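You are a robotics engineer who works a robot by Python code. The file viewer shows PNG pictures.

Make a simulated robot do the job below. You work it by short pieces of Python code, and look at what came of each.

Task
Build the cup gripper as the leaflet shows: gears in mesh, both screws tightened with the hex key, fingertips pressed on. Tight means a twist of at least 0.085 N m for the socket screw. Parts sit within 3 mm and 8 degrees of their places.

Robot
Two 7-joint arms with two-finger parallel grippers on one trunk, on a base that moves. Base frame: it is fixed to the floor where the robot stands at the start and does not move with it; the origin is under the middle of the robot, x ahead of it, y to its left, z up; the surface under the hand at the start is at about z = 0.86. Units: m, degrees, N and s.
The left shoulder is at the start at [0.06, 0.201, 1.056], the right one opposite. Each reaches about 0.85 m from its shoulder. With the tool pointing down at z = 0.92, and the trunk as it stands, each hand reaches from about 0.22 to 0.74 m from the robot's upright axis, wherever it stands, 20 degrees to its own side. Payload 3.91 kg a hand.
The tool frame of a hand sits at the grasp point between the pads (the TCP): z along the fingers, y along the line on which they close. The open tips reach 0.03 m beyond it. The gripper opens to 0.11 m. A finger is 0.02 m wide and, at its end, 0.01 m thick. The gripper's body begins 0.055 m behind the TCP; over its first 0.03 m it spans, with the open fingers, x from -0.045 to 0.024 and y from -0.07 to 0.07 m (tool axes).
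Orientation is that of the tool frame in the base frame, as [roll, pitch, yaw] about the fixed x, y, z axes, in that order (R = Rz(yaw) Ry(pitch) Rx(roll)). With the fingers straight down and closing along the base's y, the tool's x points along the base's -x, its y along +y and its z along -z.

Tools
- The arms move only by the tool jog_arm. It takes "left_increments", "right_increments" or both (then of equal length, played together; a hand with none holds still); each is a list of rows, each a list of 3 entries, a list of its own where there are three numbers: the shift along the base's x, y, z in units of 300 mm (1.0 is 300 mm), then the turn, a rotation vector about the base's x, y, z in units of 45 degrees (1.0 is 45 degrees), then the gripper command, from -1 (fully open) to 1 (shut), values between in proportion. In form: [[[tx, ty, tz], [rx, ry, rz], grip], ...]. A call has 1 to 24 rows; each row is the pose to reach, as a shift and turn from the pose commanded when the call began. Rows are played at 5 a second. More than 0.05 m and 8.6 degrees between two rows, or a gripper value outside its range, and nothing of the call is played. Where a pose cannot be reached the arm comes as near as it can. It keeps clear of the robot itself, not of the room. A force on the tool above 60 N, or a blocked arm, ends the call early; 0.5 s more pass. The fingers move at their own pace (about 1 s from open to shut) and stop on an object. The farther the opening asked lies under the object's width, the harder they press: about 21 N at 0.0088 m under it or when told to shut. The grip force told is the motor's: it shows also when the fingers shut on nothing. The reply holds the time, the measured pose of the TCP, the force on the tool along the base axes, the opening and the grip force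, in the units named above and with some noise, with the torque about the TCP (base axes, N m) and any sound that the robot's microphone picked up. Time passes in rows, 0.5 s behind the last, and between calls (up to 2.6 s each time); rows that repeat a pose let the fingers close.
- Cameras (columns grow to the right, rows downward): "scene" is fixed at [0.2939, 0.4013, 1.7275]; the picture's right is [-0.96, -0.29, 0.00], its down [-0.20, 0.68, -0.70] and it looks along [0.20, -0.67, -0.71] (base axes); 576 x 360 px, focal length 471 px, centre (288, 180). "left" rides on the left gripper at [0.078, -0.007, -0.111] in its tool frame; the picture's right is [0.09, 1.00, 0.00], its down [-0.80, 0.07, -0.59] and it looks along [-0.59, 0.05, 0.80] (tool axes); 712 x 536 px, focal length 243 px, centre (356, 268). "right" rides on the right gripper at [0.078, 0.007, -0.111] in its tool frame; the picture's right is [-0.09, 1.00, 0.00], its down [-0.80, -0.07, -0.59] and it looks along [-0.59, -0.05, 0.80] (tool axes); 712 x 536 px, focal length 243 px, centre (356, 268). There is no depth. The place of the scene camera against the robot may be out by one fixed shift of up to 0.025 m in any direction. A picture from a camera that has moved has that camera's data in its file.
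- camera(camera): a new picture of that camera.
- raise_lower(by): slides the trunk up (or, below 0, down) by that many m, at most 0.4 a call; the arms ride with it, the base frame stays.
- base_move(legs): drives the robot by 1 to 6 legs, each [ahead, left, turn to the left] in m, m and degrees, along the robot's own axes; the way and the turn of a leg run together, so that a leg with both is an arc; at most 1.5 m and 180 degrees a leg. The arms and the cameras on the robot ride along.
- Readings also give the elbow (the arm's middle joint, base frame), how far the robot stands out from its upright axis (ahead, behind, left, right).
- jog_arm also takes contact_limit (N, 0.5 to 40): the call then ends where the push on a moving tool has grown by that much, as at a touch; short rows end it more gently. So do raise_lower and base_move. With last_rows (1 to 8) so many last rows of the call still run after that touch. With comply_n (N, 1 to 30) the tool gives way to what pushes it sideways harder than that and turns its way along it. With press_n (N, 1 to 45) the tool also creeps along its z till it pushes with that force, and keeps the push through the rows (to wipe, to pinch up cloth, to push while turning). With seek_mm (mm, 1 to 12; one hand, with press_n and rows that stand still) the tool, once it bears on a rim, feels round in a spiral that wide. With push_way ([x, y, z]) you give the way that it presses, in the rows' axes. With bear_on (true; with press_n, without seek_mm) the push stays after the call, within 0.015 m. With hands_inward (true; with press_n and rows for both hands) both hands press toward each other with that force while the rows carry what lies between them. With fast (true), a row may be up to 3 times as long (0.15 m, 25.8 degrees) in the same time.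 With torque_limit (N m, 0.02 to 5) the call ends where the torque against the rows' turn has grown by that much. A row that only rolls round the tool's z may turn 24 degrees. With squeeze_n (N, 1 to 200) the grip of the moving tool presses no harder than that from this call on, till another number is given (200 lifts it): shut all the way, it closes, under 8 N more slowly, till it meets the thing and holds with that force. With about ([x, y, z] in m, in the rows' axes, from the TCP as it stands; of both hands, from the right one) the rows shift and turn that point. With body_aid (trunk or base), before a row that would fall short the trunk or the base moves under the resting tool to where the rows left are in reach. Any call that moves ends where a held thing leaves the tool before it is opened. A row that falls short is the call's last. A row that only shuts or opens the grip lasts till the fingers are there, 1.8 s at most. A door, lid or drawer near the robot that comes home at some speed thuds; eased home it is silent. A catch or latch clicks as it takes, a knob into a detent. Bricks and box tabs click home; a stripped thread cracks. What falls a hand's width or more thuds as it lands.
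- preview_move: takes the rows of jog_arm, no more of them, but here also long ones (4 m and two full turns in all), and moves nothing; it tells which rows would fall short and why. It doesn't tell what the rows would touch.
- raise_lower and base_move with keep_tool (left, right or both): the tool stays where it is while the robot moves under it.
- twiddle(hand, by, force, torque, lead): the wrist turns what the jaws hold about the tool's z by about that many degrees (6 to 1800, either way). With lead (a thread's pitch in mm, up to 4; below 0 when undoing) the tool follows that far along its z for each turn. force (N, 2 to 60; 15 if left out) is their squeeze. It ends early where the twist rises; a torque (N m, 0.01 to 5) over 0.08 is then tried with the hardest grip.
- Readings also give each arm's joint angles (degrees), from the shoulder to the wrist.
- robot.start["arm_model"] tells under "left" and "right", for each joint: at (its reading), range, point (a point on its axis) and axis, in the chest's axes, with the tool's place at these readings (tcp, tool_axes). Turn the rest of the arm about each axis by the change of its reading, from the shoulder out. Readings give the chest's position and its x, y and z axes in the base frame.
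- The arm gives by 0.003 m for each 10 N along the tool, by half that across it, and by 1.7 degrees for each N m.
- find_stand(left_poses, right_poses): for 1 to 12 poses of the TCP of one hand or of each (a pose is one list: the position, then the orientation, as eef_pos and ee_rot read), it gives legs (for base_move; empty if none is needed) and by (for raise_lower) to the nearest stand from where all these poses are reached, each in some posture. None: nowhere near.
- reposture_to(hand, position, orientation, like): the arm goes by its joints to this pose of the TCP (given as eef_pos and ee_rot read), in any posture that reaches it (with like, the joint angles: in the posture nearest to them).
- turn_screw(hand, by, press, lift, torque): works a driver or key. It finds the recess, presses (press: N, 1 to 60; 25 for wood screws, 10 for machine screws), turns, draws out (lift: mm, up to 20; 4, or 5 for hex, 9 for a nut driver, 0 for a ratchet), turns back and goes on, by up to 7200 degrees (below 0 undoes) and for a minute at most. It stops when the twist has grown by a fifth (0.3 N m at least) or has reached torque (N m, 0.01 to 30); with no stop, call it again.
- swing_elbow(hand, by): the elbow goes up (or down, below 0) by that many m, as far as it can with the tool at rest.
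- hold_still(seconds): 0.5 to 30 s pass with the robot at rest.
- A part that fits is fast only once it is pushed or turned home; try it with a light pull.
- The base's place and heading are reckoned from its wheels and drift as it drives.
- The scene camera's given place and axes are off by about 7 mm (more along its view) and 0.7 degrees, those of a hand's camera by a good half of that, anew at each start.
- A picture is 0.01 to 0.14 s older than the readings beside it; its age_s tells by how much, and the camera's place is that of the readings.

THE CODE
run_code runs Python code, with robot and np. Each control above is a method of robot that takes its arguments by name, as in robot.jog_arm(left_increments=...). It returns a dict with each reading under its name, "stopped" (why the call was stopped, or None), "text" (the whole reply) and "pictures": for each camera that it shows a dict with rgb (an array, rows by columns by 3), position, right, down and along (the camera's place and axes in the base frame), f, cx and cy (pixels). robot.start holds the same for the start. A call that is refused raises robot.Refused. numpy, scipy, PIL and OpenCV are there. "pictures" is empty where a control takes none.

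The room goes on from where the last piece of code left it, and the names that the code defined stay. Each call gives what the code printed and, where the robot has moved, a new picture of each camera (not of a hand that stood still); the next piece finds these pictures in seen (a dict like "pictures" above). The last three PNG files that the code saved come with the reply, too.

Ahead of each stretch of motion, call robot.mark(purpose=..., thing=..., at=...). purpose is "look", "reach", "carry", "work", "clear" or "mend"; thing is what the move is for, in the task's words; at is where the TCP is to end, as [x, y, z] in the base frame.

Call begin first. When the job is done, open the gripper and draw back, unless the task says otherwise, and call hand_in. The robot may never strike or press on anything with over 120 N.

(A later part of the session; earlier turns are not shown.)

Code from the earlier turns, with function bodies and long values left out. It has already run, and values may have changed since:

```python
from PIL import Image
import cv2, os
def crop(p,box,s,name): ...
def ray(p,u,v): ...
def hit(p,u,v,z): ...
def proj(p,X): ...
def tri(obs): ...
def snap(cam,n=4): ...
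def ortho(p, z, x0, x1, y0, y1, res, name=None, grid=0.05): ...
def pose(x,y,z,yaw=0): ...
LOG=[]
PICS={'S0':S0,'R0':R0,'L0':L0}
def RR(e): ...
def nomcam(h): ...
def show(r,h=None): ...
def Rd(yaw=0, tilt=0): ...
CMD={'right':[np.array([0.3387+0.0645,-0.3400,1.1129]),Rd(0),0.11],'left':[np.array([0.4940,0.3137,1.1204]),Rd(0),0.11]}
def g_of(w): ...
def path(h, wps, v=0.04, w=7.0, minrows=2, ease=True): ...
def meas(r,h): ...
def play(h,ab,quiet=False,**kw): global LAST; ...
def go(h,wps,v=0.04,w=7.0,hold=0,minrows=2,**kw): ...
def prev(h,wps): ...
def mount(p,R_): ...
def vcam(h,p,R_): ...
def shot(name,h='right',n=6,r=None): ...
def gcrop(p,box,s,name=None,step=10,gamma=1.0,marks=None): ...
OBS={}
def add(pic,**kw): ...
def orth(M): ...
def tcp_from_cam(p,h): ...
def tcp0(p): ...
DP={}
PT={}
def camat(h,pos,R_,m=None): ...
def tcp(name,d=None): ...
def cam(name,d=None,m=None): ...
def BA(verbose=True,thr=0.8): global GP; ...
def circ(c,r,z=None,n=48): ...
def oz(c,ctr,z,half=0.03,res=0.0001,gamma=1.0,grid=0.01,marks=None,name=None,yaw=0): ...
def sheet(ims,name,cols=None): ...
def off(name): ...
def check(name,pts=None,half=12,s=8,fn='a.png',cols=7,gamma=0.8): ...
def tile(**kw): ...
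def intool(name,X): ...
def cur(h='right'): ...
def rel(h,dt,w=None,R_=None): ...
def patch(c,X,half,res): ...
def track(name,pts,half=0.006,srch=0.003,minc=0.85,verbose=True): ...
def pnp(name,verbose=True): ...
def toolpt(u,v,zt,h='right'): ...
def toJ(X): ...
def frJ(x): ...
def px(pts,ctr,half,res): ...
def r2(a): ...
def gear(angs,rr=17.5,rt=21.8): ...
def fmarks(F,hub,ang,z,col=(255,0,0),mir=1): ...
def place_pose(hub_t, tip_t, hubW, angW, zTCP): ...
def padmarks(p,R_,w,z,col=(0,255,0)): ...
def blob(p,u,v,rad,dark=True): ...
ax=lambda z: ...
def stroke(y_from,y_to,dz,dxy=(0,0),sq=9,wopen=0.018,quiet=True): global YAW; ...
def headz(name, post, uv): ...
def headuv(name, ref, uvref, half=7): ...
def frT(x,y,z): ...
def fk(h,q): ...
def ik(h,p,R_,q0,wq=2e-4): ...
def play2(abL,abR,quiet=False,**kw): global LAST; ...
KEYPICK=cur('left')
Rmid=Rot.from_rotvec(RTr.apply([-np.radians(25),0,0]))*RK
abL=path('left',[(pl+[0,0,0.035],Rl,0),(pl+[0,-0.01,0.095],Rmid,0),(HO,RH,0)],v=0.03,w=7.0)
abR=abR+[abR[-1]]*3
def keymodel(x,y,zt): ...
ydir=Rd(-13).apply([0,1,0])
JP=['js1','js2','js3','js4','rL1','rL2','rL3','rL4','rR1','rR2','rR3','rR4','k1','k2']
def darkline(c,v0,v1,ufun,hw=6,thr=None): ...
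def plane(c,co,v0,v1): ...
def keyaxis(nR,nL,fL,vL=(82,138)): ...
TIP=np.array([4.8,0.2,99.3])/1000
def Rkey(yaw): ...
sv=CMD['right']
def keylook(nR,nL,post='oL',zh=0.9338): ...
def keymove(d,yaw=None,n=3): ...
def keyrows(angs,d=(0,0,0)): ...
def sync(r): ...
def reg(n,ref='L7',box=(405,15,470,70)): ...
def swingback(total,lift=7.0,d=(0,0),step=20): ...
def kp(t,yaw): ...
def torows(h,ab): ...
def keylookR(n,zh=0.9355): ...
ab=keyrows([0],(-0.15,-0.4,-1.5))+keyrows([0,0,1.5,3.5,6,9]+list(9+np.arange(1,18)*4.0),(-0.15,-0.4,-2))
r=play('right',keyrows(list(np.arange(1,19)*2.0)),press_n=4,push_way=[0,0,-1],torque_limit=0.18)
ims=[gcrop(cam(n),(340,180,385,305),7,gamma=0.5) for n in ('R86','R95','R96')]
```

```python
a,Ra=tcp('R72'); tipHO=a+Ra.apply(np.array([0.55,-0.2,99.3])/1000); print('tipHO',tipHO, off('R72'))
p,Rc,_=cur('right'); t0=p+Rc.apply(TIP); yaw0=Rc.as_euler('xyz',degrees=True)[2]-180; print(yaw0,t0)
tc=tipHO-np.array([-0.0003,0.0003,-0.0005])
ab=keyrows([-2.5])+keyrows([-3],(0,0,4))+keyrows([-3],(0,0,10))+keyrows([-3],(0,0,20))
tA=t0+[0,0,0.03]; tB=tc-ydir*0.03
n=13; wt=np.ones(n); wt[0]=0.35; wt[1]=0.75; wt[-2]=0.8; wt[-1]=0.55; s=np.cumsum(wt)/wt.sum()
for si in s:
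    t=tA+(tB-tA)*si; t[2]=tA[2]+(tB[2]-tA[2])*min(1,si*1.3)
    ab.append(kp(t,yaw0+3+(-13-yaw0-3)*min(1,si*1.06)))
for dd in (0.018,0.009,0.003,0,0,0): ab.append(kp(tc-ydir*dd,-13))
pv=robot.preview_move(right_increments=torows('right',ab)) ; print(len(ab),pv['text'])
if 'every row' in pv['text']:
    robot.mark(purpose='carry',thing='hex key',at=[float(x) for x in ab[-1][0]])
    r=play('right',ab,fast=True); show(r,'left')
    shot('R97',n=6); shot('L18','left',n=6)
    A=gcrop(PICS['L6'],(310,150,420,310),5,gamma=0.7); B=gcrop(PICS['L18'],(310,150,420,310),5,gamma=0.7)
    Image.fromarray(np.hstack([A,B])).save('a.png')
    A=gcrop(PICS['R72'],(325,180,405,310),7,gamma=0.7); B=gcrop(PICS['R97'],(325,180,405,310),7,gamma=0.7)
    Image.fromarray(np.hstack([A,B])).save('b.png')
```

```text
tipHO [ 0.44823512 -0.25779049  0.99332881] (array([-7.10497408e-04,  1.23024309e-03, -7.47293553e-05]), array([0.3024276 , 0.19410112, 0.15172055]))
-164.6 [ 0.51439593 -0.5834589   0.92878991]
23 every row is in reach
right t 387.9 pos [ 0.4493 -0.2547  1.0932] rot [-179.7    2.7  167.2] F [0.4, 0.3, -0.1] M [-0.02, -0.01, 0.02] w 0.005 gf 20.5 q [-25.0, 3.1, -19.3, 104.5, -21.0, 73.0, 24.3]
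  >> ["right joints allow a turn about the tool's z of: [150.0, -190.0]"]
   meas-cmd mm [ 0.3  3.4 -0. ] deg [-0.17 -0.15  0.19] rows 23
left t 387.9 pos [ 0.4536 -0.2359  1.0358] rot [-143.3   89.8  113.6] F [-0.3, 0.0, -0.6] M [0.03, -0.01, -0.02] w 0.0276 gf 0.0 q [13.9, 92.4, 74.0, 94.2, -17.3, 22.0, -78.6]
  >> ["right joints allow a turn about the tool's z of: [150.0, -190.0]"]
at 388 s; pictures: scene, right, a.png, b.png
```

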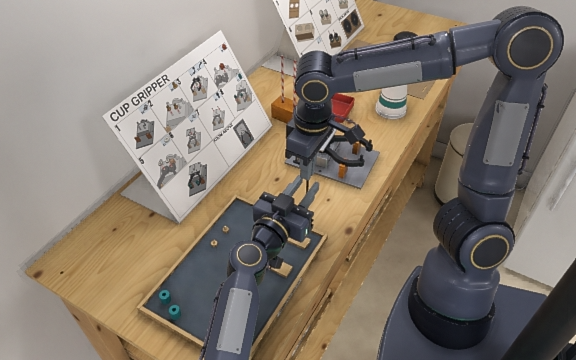

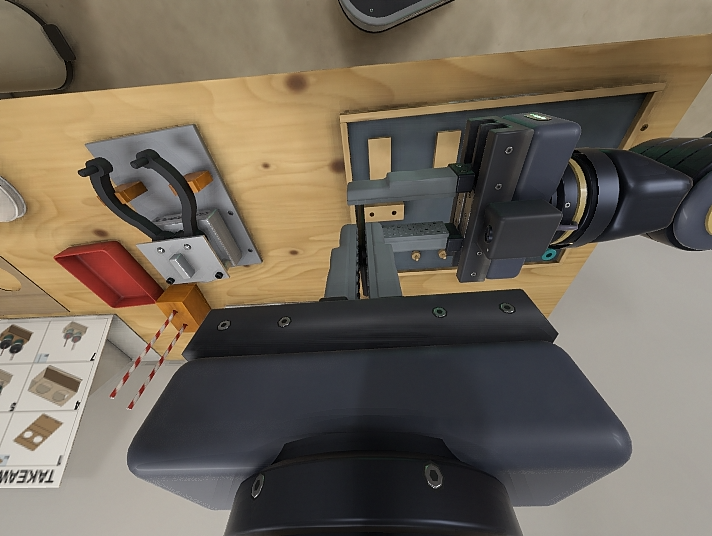

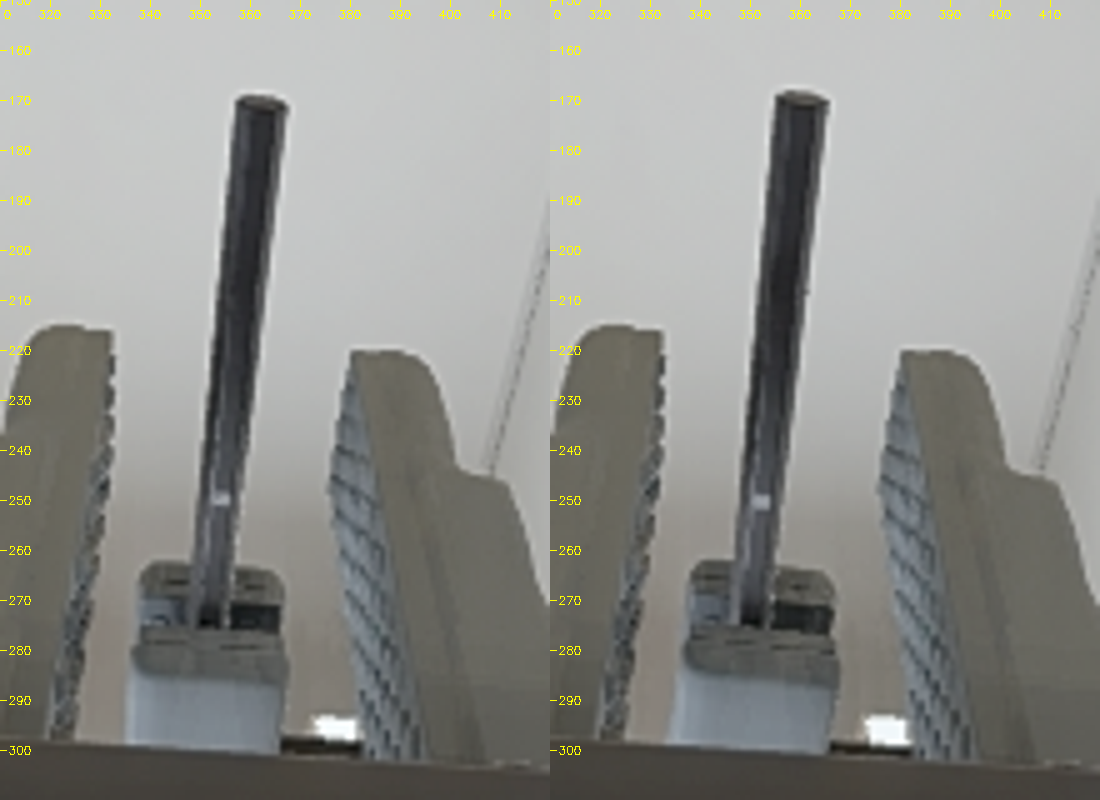

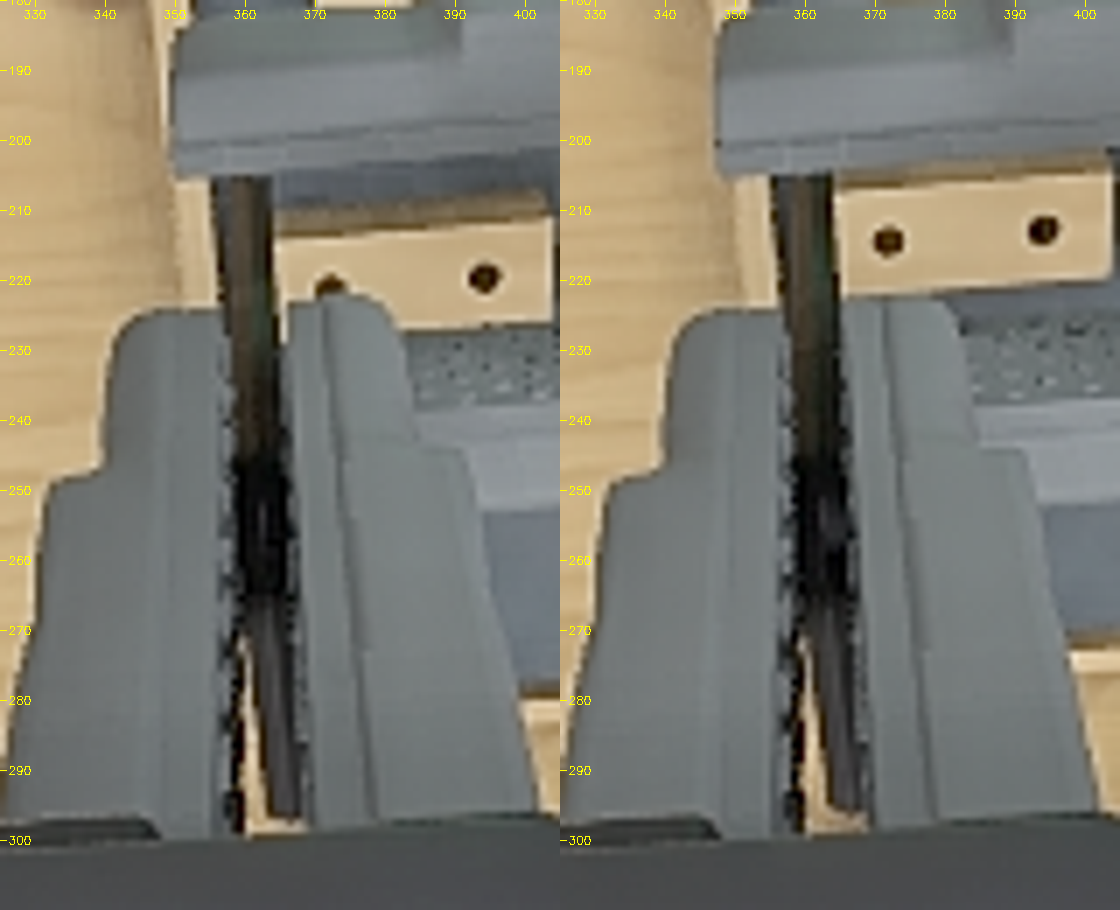

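```python
pl,Rl,_=cur('left')
robot.mark(purpose='reach',thing='hex key',at=[float(x) for x in pl])
r=play('left',[(pl,Rl,0.0)]*3); show(r,'right')
if 0.004<r['left_grip_width']<0.0062 and r['left_gripper_force']>15:
    p,Rc,_=cur('right')
    robot.mark(purpose='clear',thing='hex key',at=[float(x) for x in p])
    r=play('right',[(p,Rc,0.03)]*2); show(r,'left')
shot('R98',n=6); shot('L19','left',n=6)
A=gcrop(PICS['L5'],(310,150,420,310),5,gamma=0.7); B=gcrop(PICS['L19'],(310,150,420,310),5,gamma=0.7)
Image.fromarray(np.hstack([A,B])).save('a.png')
A=gcrop(PICS['R70'],(325,180,405,310),7,gamma=0.7); B=gcrop(PICS['R98'],(325,180,405,310),7,gamma=0.7)
Image.fromarray(np.hstack([A,B])).save('b.png')
```

```text
left t 389.0 pos [ 0.4531 -0.2359  1.0361] rot [-154.1   89.9  102.9] F [-1.9, 0.2, -0.3] M [0.0, -0.04, 0.0] w 0.0047 gf 21.3 q [13.9, 92.3, 74.0, 94.2, -17.3, 22.0, -78.6]
  >> ["left joints allow a turn about the tool's z of: [130.0, -310.0]"]
   meas-cmd mm [-1.9 -0.9  1.1] deg [0.1  0.02 0.  ] rows 3
right t 389.0 pos [ 0.4496 -0.2549  1.0932] rot [-179.7    2.7  167.2] F [0.8, -1.1, 0.2] M [0.01, -0.02, -0.05] w 0.005 gf 21.2 q [-25.0, 3.1, -19.4, 104.5, -21.0, 73.0, 24.3]
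  >> ["left joints allow a turn about the tool's z of: [130.0, -310.0]"]
right t 390.4 pos [ 0.4494 -0.255   1.0934] rot [-179.8    2.7  167.2] F [0.0, 0.0, -0.4] M [0.03, -0.03, 0.0] w 0.0295 gf 0.1 q [-25.0, 3.1, -19.4, 104.5, -21.0, 73.1, 24.2]
  >> ["right joints allow a turn about the tool's z of: [150.0, -190.0]"]
   meas-cmd mm [0.4 3.1 0.2] deg [-0.07 -0.17  0.19] rows 2
left t 390.4 pos [ 0.4535 -0.2359  1.036 ] rot [-134.7   89.8  122.3] F [0.8, 0.5, -0.1] M [-0.02, 0.05, -0.01] w 0.0047 gf 21.4 q [13.9, 92.3, 74.0, 94.2, -17.2, 22.0, -78.5]
  >> ["right joints allow a turn about the tool's z of: [150.0, -190.0]"]
at 390 s; pictures: scene, right, left, a.png, b.png
```

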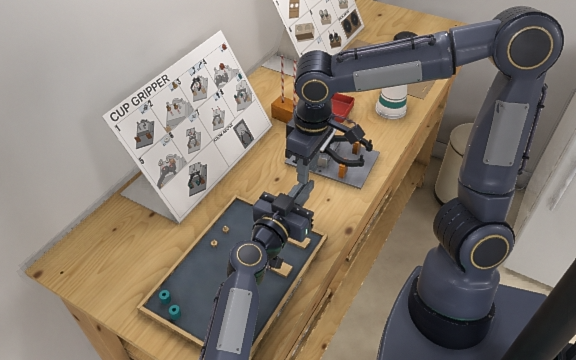

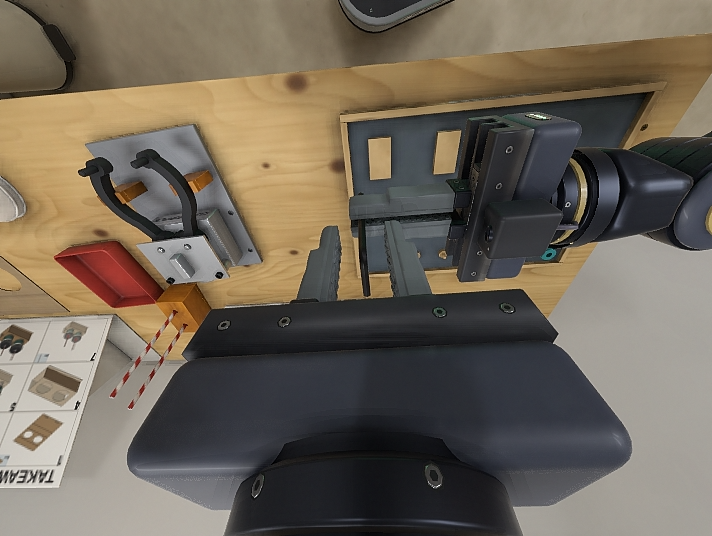

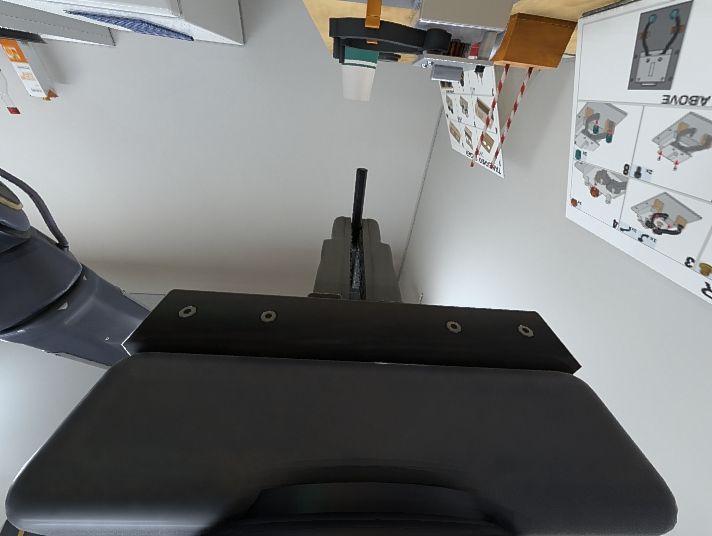

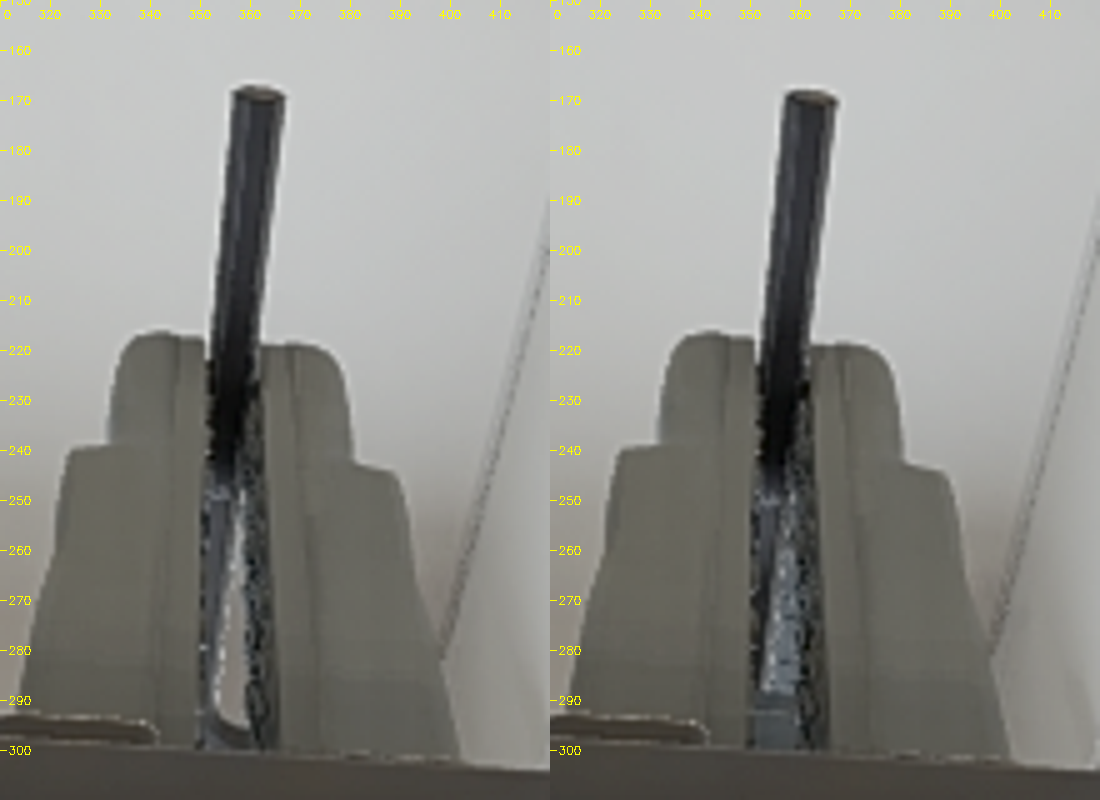

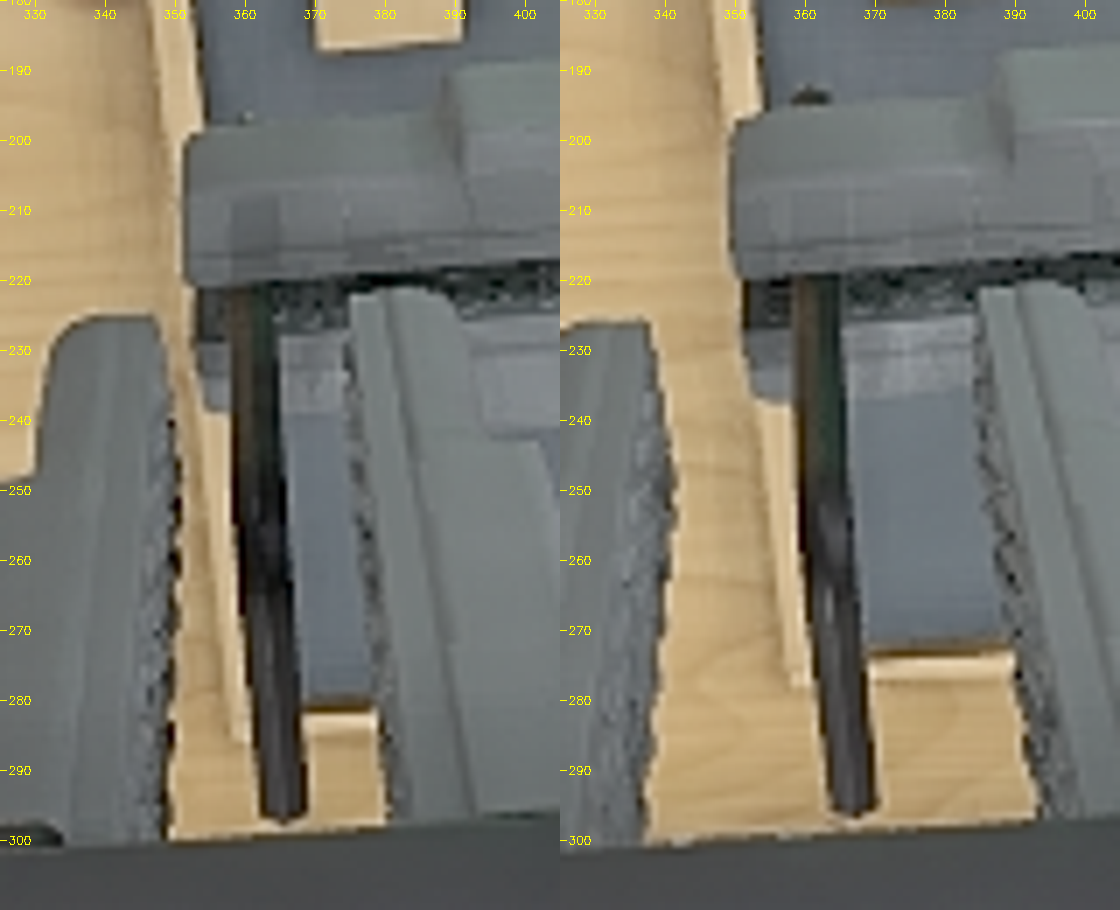

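```python
print([ (np.round(l[1],3), np.round(l[2].as_euler('xyz',degrees=True))) for l in LOG if l[0]=='left'][:3])
print(robot.start['left_eef_pos'],robot.start['left_ee_rot'])
p,Rc,_=cur('right')
pk,RK_=KEYPICK
wR=[(p+[0,0,0.045],Rc,0.032),(np.array([0.44,-0.40,1.14]),Rd(-13),0.04)]
abR=path('right',wR,v=0.03)
wL=[(pk+[0,-0.01,0.095],Rmid,0),(pk+[0,0,0.035],RK_,0)]
abL=path('left',wL,v=0.03,w=8.0)
sv=CMD['left']; CMD['left']=list(wL[-1]); abL+=path('left',[(pk+[0,0,0.008],RK_,0)],v=0.009,ease=False); CMD['left']=sv
abL=[cur('left')]*4+abL+[abL[-1]]*2
print(len(abL),len(abR))
n=min(24,len(abL)); aR=(abR+[abR[-1]]*40)[:n]
print(robot.preview_move(left_increments=torows('left',abL[:n]),right_increments=torows('right',aR))['text'])
```

```text
[(array([ 0.455, -0.174,  0.921]), array([180.,   0.,  77.])), (array([ 0.456, -0.174,  0.902]), array([180.,   0.,  77.])), (array([ 0.455, -0.235,  1.035]), array([103.,  90.,   0.]))]
[0.4297, 0.3133, 1.1196] [179.9, -0.1, 180.0]
Traceback (most recent call last):
  File "code132", line 5, in <module>
    pk,RK_=KEYPICK
    ^^^^^^
ValueError: too many values to unpack (expected 2)
at 390 s; pictures: none, as the robot has not moved
```

```python
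p,Rc,_=cur('right')
pk,RK_=KEYPICK[:2]
wR=[(p+[0,0,0.045],Rc,0.032),(np.array([0.44,-0.40,1.14]),Rd(-13),0.04)]
abR=path('right',wR,v=0.03)
wL=[(pk+[0,-0.01,0.095],Rmid,0),(pk+[0,0,0.035],RK_,0)]
abL=path('left',wL,v=0.03,w=8.0)
sv=CMD['left']; CMD['left']=list(wL[-1]); abL+=path('left',[(pk+[0,0,0.008],RK_,0)],v=0.009,ease=False); CMD['left']=sv
abL=[cur('left')]*4+abL+[abL[-1]]*1
print(len(abL),len(abR))
n=min(24,len(abL)); aR=(abR+[abR[-1]]*40)[:n]
pv=robot.preview_move(left_increments=torows('left',abL[:n]),right_increments=torows('right',aR)); print(pv['text'])
if 'every row' in pv['text']:
    robot.mark(purpose='carry',thing='hex key',at=[float(x) for x in pk])
    r=play2(abL,abR)
    shot('L20','left'); shot('R99')
    print([k for k in PICS if k.startswith('L')])
    Image.fromarray(np.hstack([gcrop(PICS[k],(290,120,440,310),4) for k in ('L2','L3','L20') if k in PICS])).save('a.png')
```

```text
23 9
every row is in reach
left t 395.2 pos [ 0.4553 -0.1737  0.9118] rot [-179.9   -0.4   77.3] F [-0.8, -0.1, 0.3] M [0.0, 0.0, -0.02] w 0.0047 gf 21.2 q [-36.3, 62.7, 20.5, 78.8, -36.1, 62.4, -31.0]
  >> ["left joints allow a turn about the tool's z of: [150.0, -260.0]", "right joints allow a turn about the tool's z of: [170.0, -170.0]"]
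   meas-cmd mm [-0.5  0.7  1.6] deg [0.41 0.01 0.3 ] rows 23
right t 395.2 pos [ 0.4402 -0.3992  1.139 ] rot [-179.9    0.   167.2] F [-0.8, -0.2, -0.5] M [-0.01, 0.02, -0.01] w 0.0397 gf 0.0 q [-12.5, 2.5, -28.8, 87.6, -18.2, 84.5, -2.7]
  >> ["left joints allow a turn about the tool's z of: [150.0, -260.0]", "right joints allow a turn about the tool's z of: [170.0, -170.0]"]
   meas-cmd mm [ 0.2  0.8 -1. ] deg [-0.1   0.02  0.2 ] rows 23
['L0', 'L1', 'L2', 'L3', 'L4', 'L5', 'L6', 'L7', 'L8', 'L9', 'L10', 'L11', 'L12', 'L13', 'L14', 'L15', 'L16', 'L17', 'L18', 'L19', 'L20']
at 395 s; pictures: scene, right, left, a.png
```

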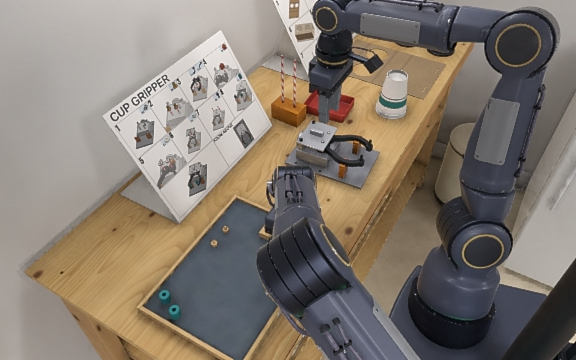

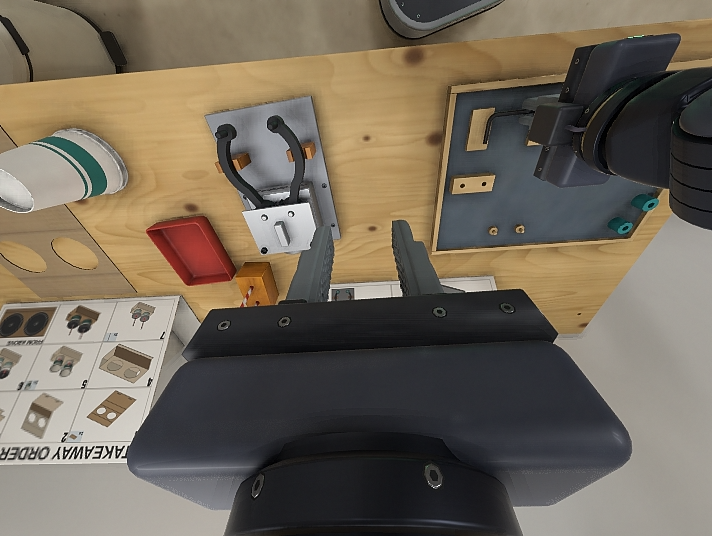

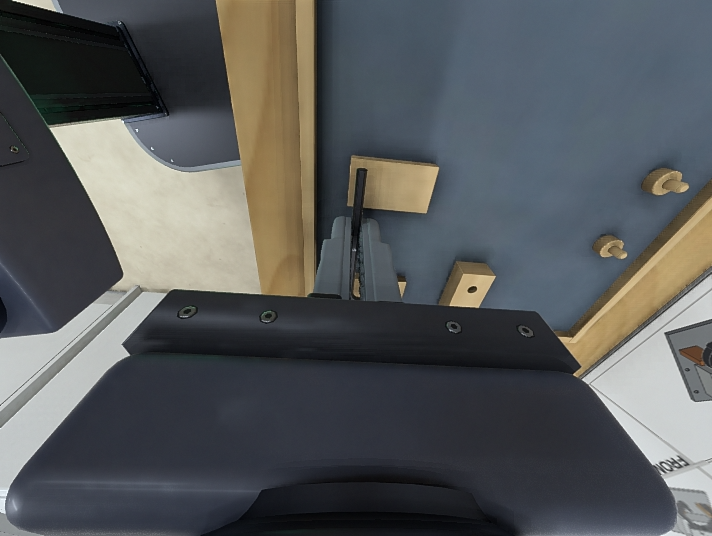

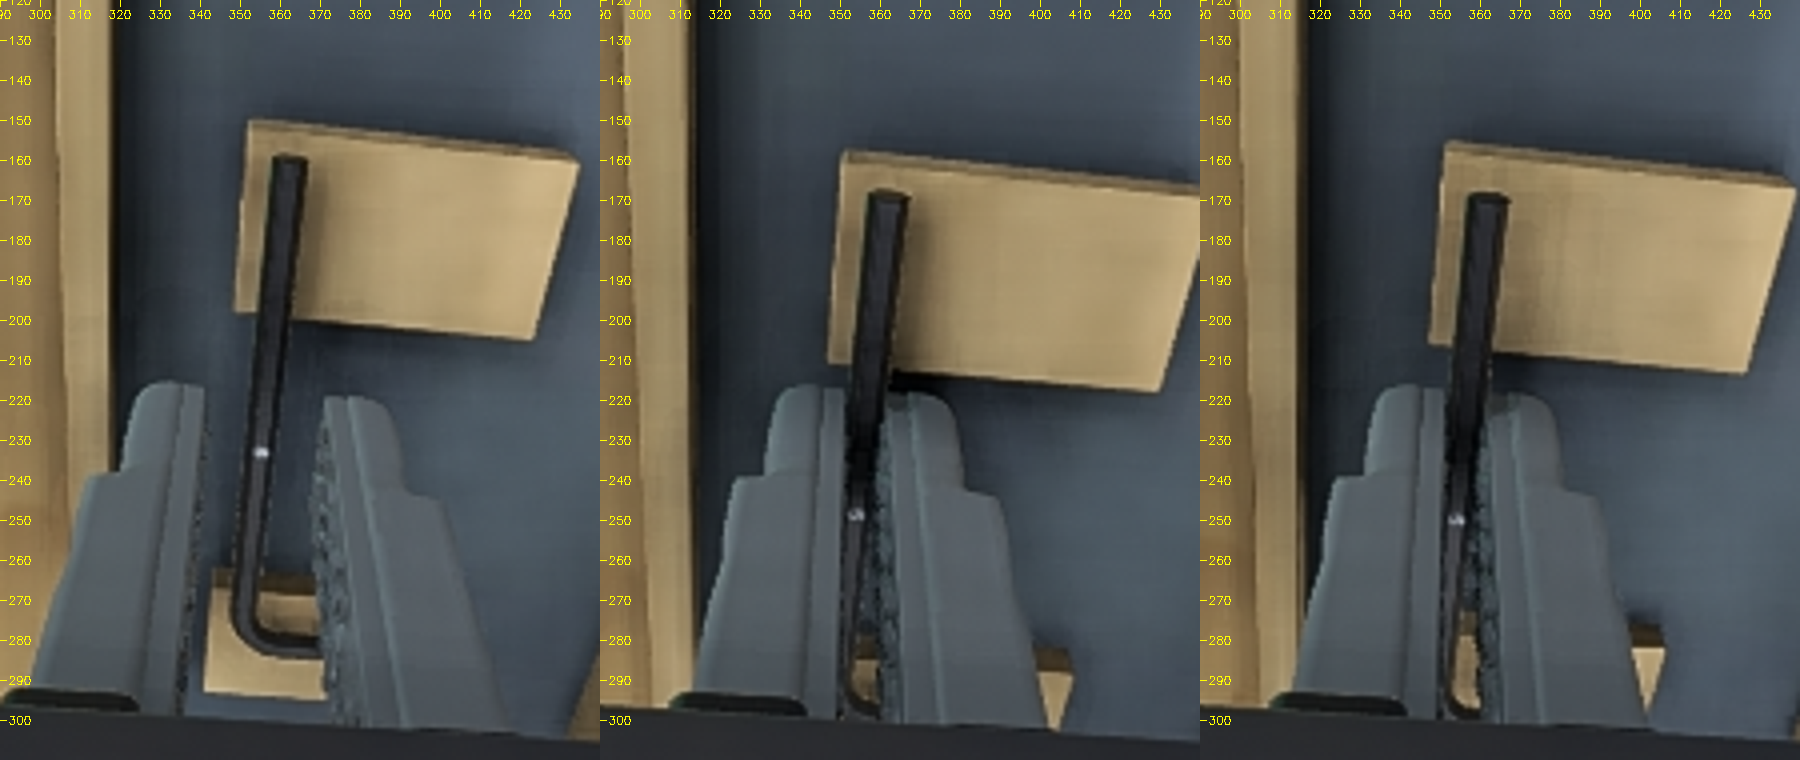

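```python
pl,Rl,_=cur('left')
ab=[(pl+[0.0004,0,-d/1000],Rl,0.0) for d in (3,6,8,9.5,10.5,11.2)]
r=play('left',ab,contact_limit=2.5)
shot('L21','left')
Image.fromarray(np.hstack([gcrop(PICS[k],(290,120,460,310),4) for k in ('L3','L21')])).save('a.png')
```

```text
left t 396.6 pos [ 0.4563 -0.1751  0.9008] rot [-179.9   -0.4   77.3] F [0.0, -1.3, 0.6] M [0.08, 0.02, -0.02] w 0.0047 gf 20.9 q [-36.1, 63.7, 20.0, 78.9, -36.5, 61.1, -30.8]
  >> ["left joints allow a turn about the tool's z of: [150.0, -260.0]"]
   meas-cmd mm [ 0.1 -0.7  1.8] deg [0.41 0.01 0.3 ] rows 6
at 397 s; pictures: scene, left, a.png
```

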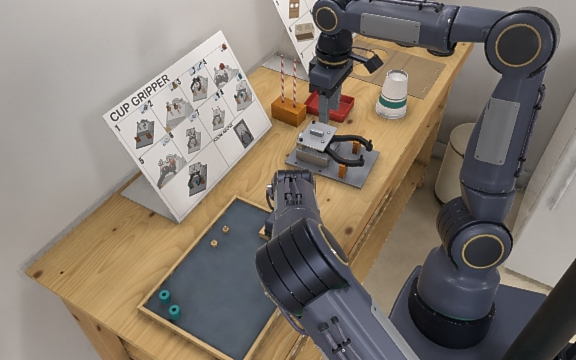

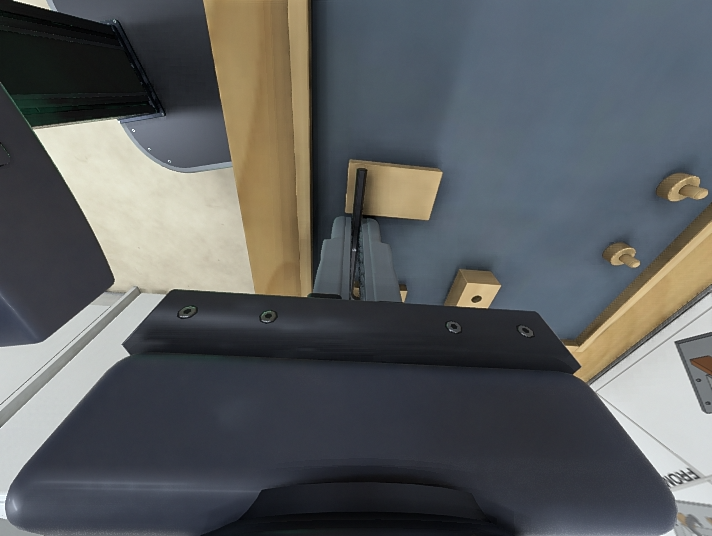

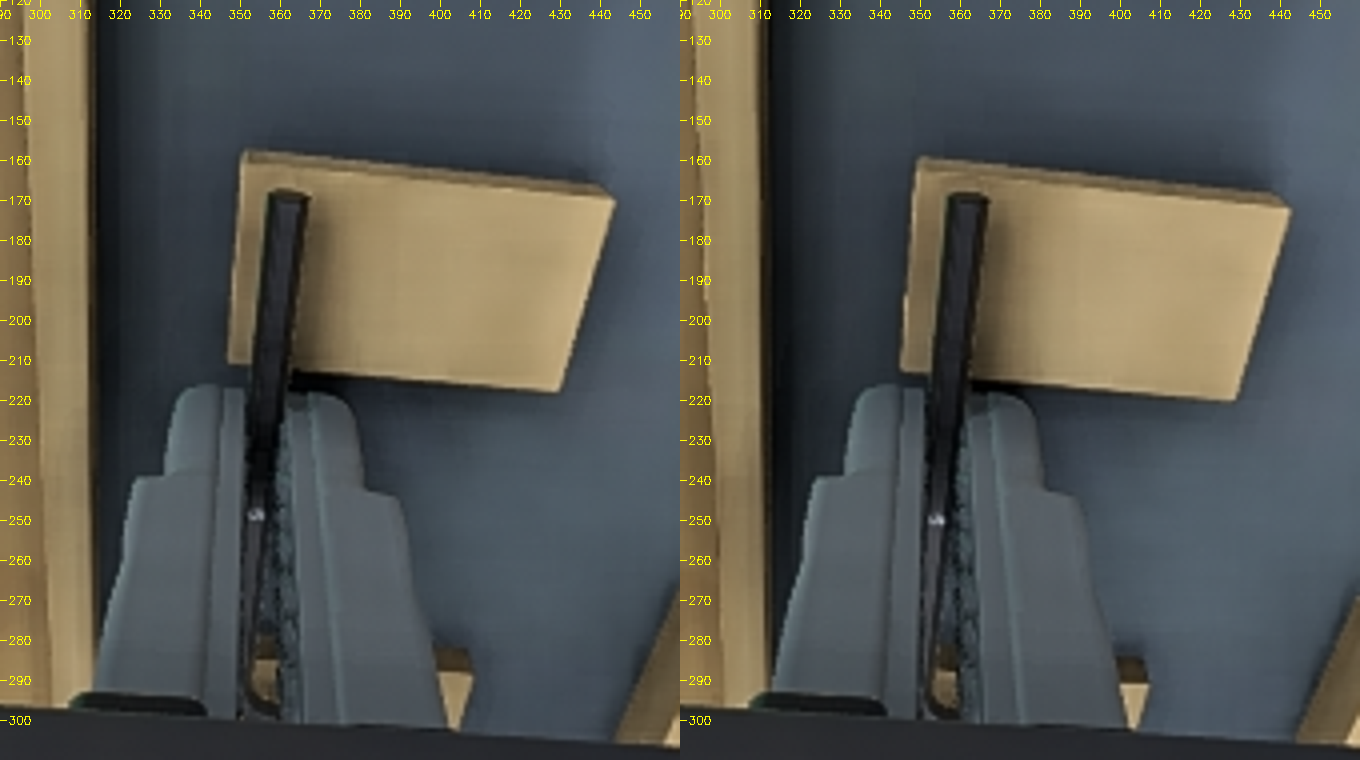

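```python
c=cam('R99'); print(proj(c,PT['t1']),proj(c,PT['t2']),PT['t1'],PT['t2'])
gcrop(c,(590,180,680,250),10,'a.png',marks=[(proj(c,np.array([PT['t1'],PT['t2']])),(255,0,0))])
pl,Rl,_=cur('left')
robot.mark(purpose='clear',thing='hex key',at=[float(pl[0]),float(pl[1]),float(pl[2]+0.05)])
r=play('left',[(pl,Rl,0.018)]*2+[(pl+[0,0,0.008],Rl,0.018),(pl+[0,0,0.028],Rl,0.018),(pl+[0,0,0.05],Rl,0.018)])
shot('L22','left'); gcrop(PICS['L22'],(290,100,460,310),4,'b.png')
```

```text
[650.93770347 204.89565078] [625.48312521 228.4201278 ] [0.64606684 0.01294362 0.8895389 ] [ 0.68084572 -0.01210406  0.88990696]
left t 398.7 pos [ 0.4554 -0.1749  0.9497] rot [-179.7   -0.5   77.2] F [0.0, -0.9, -1.4] M [-0.01, -0.02, 0.0] w 0.0177 gf 0.1 q [-36.9, 59.5, 21.7, 76.8, -34.2, 67.3, -32.3]
  >> ["left joints allow a turn about the tool's z of: [150.0, -260.0]"]
   meas-cmd mm [-0.8 -0.5  0.7] deg [0.55 0.18 0.2 ] rows 5
at 399 s; pictures: scene, left, a.png, b.png
```

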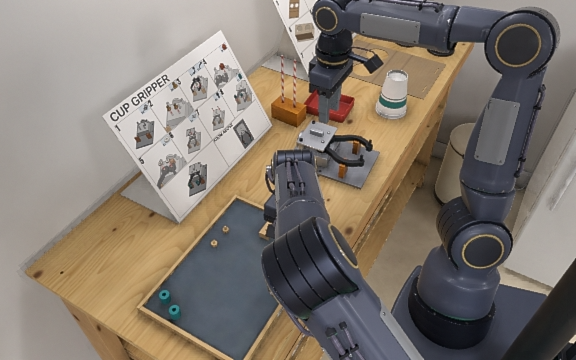

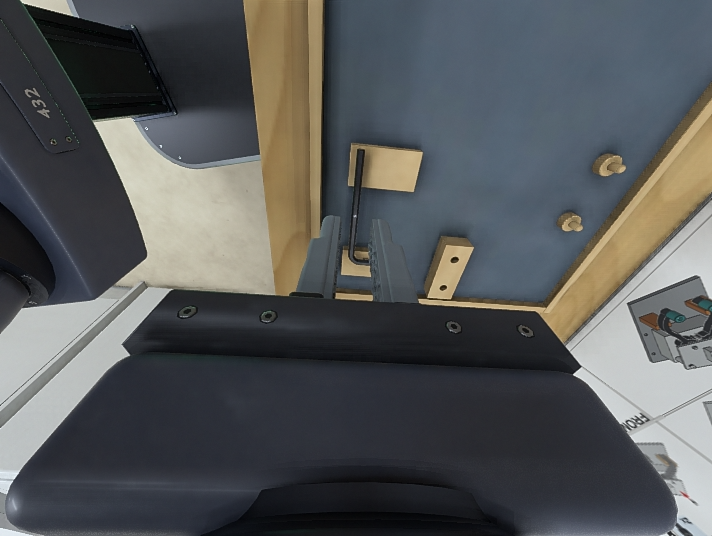

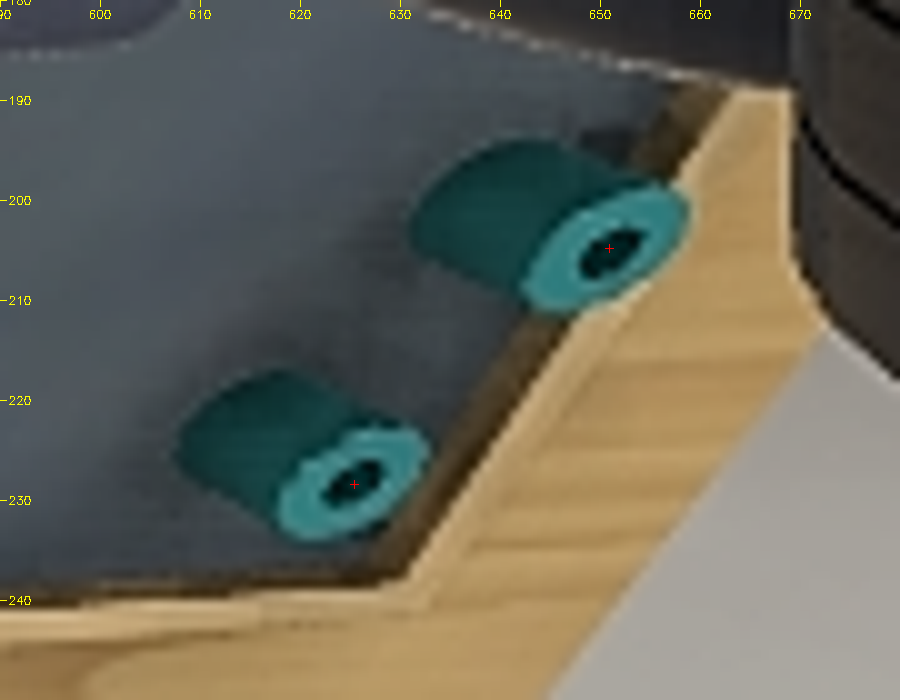

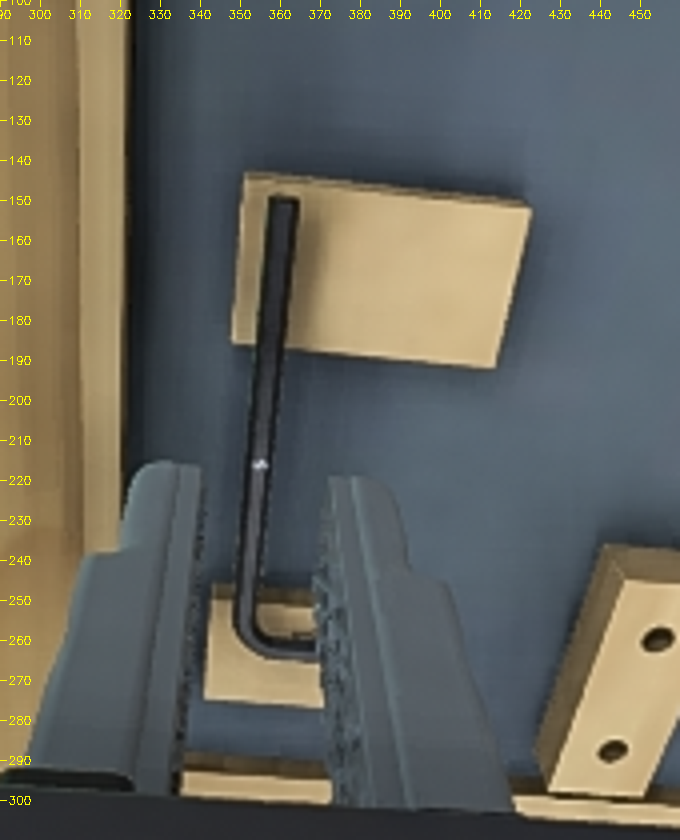

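```python
pl,Rl,_=cur('left')
wL=[(pl+[0,0.05,0.07],Rd(-93),0.03),(np.array([0.44,0.33,1.10]),Rd(0),0.05)]
abL=path('left',wL,v=0.042,w=8.0)
YT=-10.0
h1=np.array([PT['t1'][0]-0.0005,PT['t1'][1]-0.0007,0.945])
wR=[(h1+[-0.01,-0.03,0.06],Rd(YT),0.036),(h1+[0,0,0.012],Rd(YT),0.034)]
abR=path('right',wR,v=0.04)
sv=CMD['right']; CMD['right']=list(wR[-1]); abR+=path('right',[(h1,Rd(YT),0.034)],v=0.006,ease=False); CMD['right']=sv
abR=[cur('right')]*3+abR+[abR[-1]]
n=max(len(abL),len(abR)); aL=(abL+[abL[-1]]*40)[:n]; aR=(abR+[abR[-1]]*40)[:n]
print(len(abL),len(abR),np.round([np.linalg.norm(a[0]-b[0]) for a,b in zip(aL,aR)],2))
pv=robot.preview_move(left_increments=torows('left',aL[:24]),right_increments=torows('right',aR[:24])); print(pv['text'])
if 'every row' in pv['text']:
    robot.mark(purpose='reach',thing='fingertip',at=[float(h1[0]),float(h1[1]),0.9085])
    r=play2(abL,abR)
    shot('R100'); c=cam('R100')
    gcrop(c,(300,170,420,290),8,'a.png',marks=[(proj(c,np.array([PT['t1'],PT['t2']])),(255,0,0))])
```

```text
16 22 [0.3  0.3  0.3  0.32 0.33 0.33 0.33 0.34 0.35 0.35 0.36 0.38 0.39 0.41
 0.41 0.41 0.41 0.4  0.41 0.41 0.41 0.41]
every row is in reach
left t 404.3 pos [0.4375 0.3285 1.1015] rot [-179.8   -0.4  180. ] F [0.3, -0.4, 0.2] M [0.03, 0.0, -0.01] w 0.0498 gf 0.1 q [-0.6, 1.3, -6.7, 99.6, -20.3, 77.9, -2.1]
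  >> ["left joints allow a turn about the tool's z of: [170.0, -170.0]", "right joints allow a turn about the tool's z of: [160.0, -230.0]"]
   meas-cmd mm [-2.5 -1.5  1.5] deg [-0.2  0.4  0. ] rows 22
right t 404.3 pos [0.6457 0.0133 0.9431] rot [-179.8    0.2  170.1] F [-0.2, -0.4, -0.3] M [-0.03, 0.04, 0.02] w 0.0343 gf 0.1 q [-31.3, 61.6, -15.1, 58.1, -5.8, 69.2, 35.4]
  >> ["left joints allow a turn about the tool's z of: [170.0, -170.0]", "right joints allow a turn about the tool's z of: [160.0, -230.0]"]
   meas-cmd mm [ 0.1  1.1 -1.9] deg [-0.23 -0.16  0.1 ] rows 22
at 404 s; pictures: scene, right, left, a.png
```

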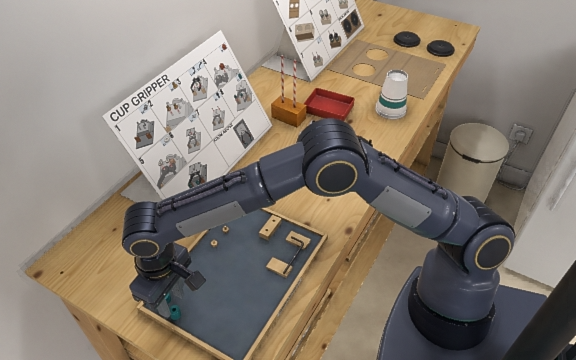

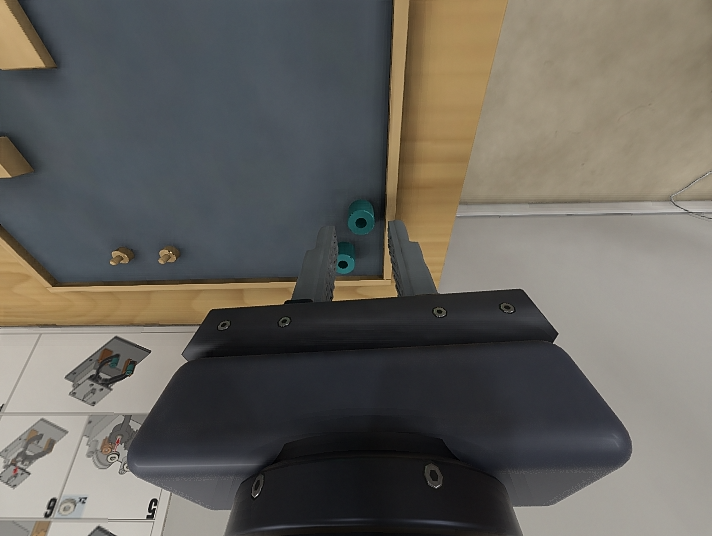

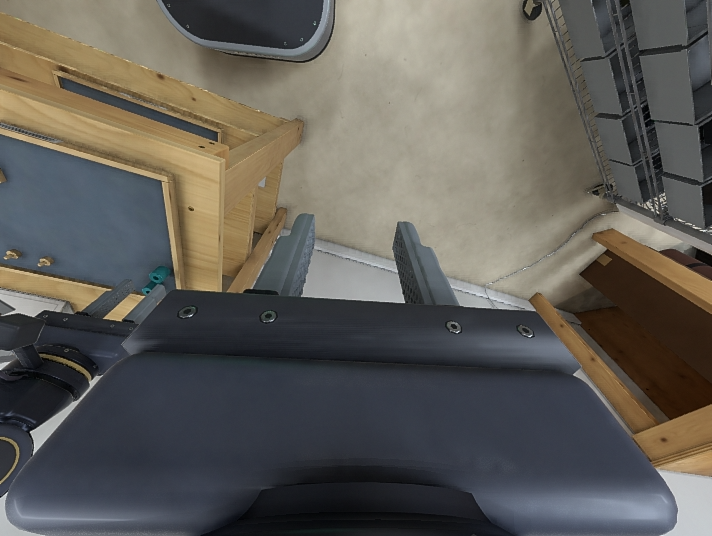

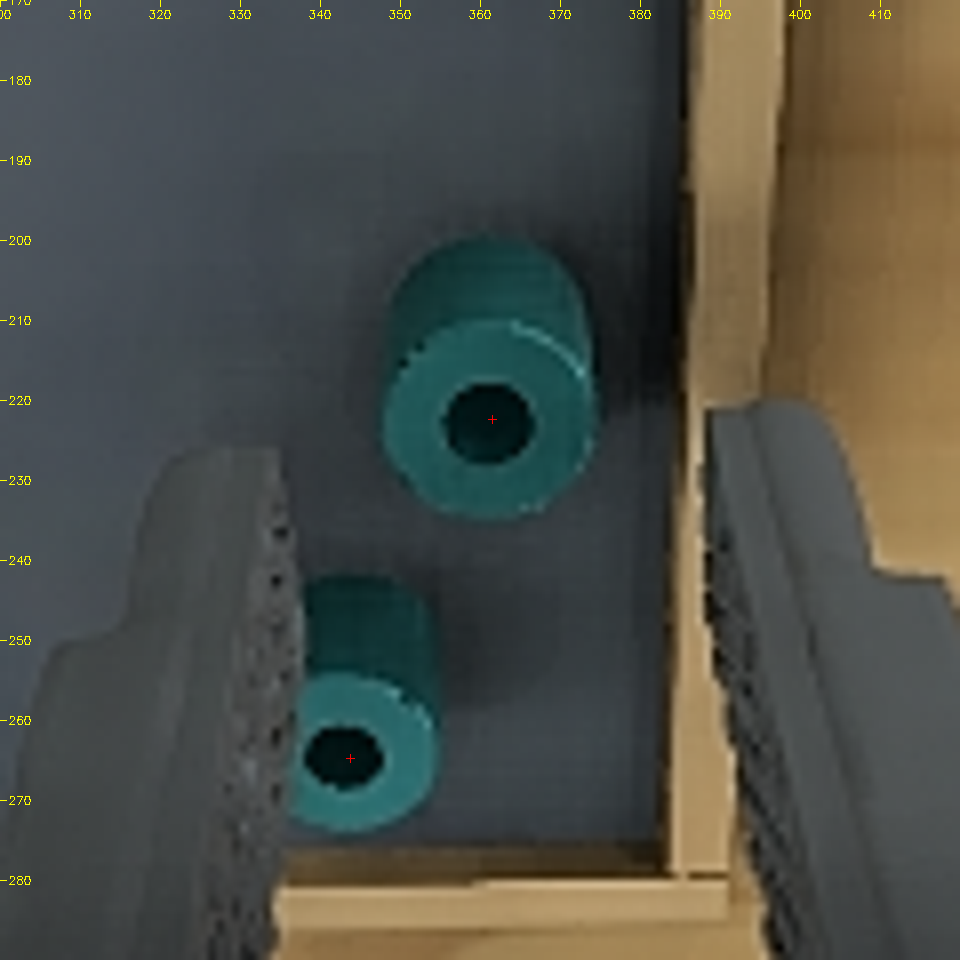

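```python
c=cam('R100'); X=hit(c,361.2,222.9,0.8895); print(X, intool('R100',X)*1e3, 'dia',np.linalg.norm(hit(c,347.8,223.5,0.8895)-hit(c,374.8,222.3,0.8895)),'hole',np.linalg.norm(hit(c,355.4,223.1,0.8895)-hit(c,367,222.7,0.8895)))
print('base near edge',hit(c,360.6,199.4,0.867))
pinL0=frJ(-110.5,32,0.935) if frJ.__code__.co_argcount==3 else None; print(pinL0)
```

```text
[0.64639838 0.01254298 0.8895    ] [-1.49493086 -0.33164947 53.77555682] dia 0.02078708217994869 hole 0.008927493695400558
base near edge [0.63675216 0.01476631 0.867     ]
None
at 404 s; pictures: none, as the robot has not moved
```

```python
pin0={'fL':frJ([-110.5,32,0]),'fR':frJ([-110.5,-32,0])}
for k in pin0: pin0[k][2]=0.935
print(pin0)
for n in ('R80','R81','R83','R84','R85','R86','R94','R96','R97','R99'):
    if n not in DP:
        track(n,JP,verbose=False)
        if sum(k[0]==n for k in OBS)>=3: pnp(n)
def pinsheet(k,names,X,file,half=14,s=10):
    ims=[]
    for n in names:
        c=cam(n); q=proj(c,X); u,v=int(q[0]),int(q[1])
        if not(half<u<712-half and half<v<536-half): continue
        im=gcrop(c,(u-half,v-half,u+half,v+half),s,gamma=0.5,step=5,marks=[(proj(c,circ(X,0.004)),(255,0,0),'c')]); cv2.putText(im,n,(5,2*half*s-8),0,0.6,(0,0,255),2); ims.append(im)
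    while len(ims)%6: ims.append(np.zeros_like(ims[0]))
    Image.fromarray(np.vstack([np.hstack(ims[i:i+6]) for i in range(0,len(ims),6)])).save(file)
NS=['R69','R70','R79','R81','R83','R84','R85','R86','R87','R90','R91','R94','R95','R96','R97','R99']
pinsheet('fL',NS,pin0['fL'],'a.png'); pinsheet('fR',NS,pin0['fR'],'b.png')
```

```text
{'fL': array([ 0.36643801, -0.48335419,  0.935     ]), 'fR': array([ 0.35537953, -0.54639156,  0.935     ])}
R80 dp [ 0.09  0.3  -0.52] [-0.01 -0.03 -0.02] rms 0.19 {} | tcp [ 0.5276 -0.5033  1.0297] off [ 1.05 -0.32  0.69] [-0.07  0.38 -0.15]
R81 dp [-0.05 -0.31 -0.16] [-0.07  0.03 -0.07] rms 0.36 {'rL1': [-1.0, 0.4]} | tcp [ 0.528  -0.5025  1.0293] off [ 1.02 -0.54  0.32] [0.3  0.49 0.03]
R83 dp [-0.11  0.53 -0.27] [0.02 0.01 0.  ] rms 0.15 {} | tcp [ 0.528  -0.5046  1.0287] off [ 0.04 -0.76 -7.32] [-0.14 -0.3   0.05]
R84 dp [-0.5  -0.   -0.49] [-0.02  0.03 -0.03] rms 0.2 {} | tcp [ 0.5275 -0.5036  1.0285] off [-0.44  0.1   0.22] [-0.02 -0.03 -0.06]
R85 dp [-0.92 -0.21 -0.22] [-0.03  0.04 -0.05] rms 0.2 {} | tcp [ 0.5275 -0.5038  1.0284] off [-0.44  0.18  0.23] [ 0.    0.06 -0.03]
R86 dp [-0.27 -0.28 -0.04] [-0.03  0.03 -0.04] rms 0.2 {} | tcp [ 0.5271 -0.5032  1.0283] off [-0.72  0.72  0.15] [-0.38 -0.05  0.42]
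R96 dp [0.14 1.18 0.05] [ 0.03 -0.02 -0.04] rms 0.34 {'rL1': [-0.9, -0.4]} | tcp [ 0.5139 -0.5814  1.0287] off [0.37 1.41 0.52] [0.03 0.19 0.43]
R97 dp [-0.11 -0.35 -0.07] [-0.02  0.04 -0.01] rms 0.16 {} | tcp [ 0.449  -0.2551  1.0931] off [-0.02  3.01 -0.17] [-0.17 -0.09  0.18]
R99 dp [ 0.42  0.28 -0.31] [ 0.04 -0.05  0.02] rms 0.16 {} | tcp [ 0.4406 -0.3989  1.1394] off [ 0.65  1.06 -0.63] [-0.08 -0.04  0.26]
at 404 s; pictures: a.png, b.png
```

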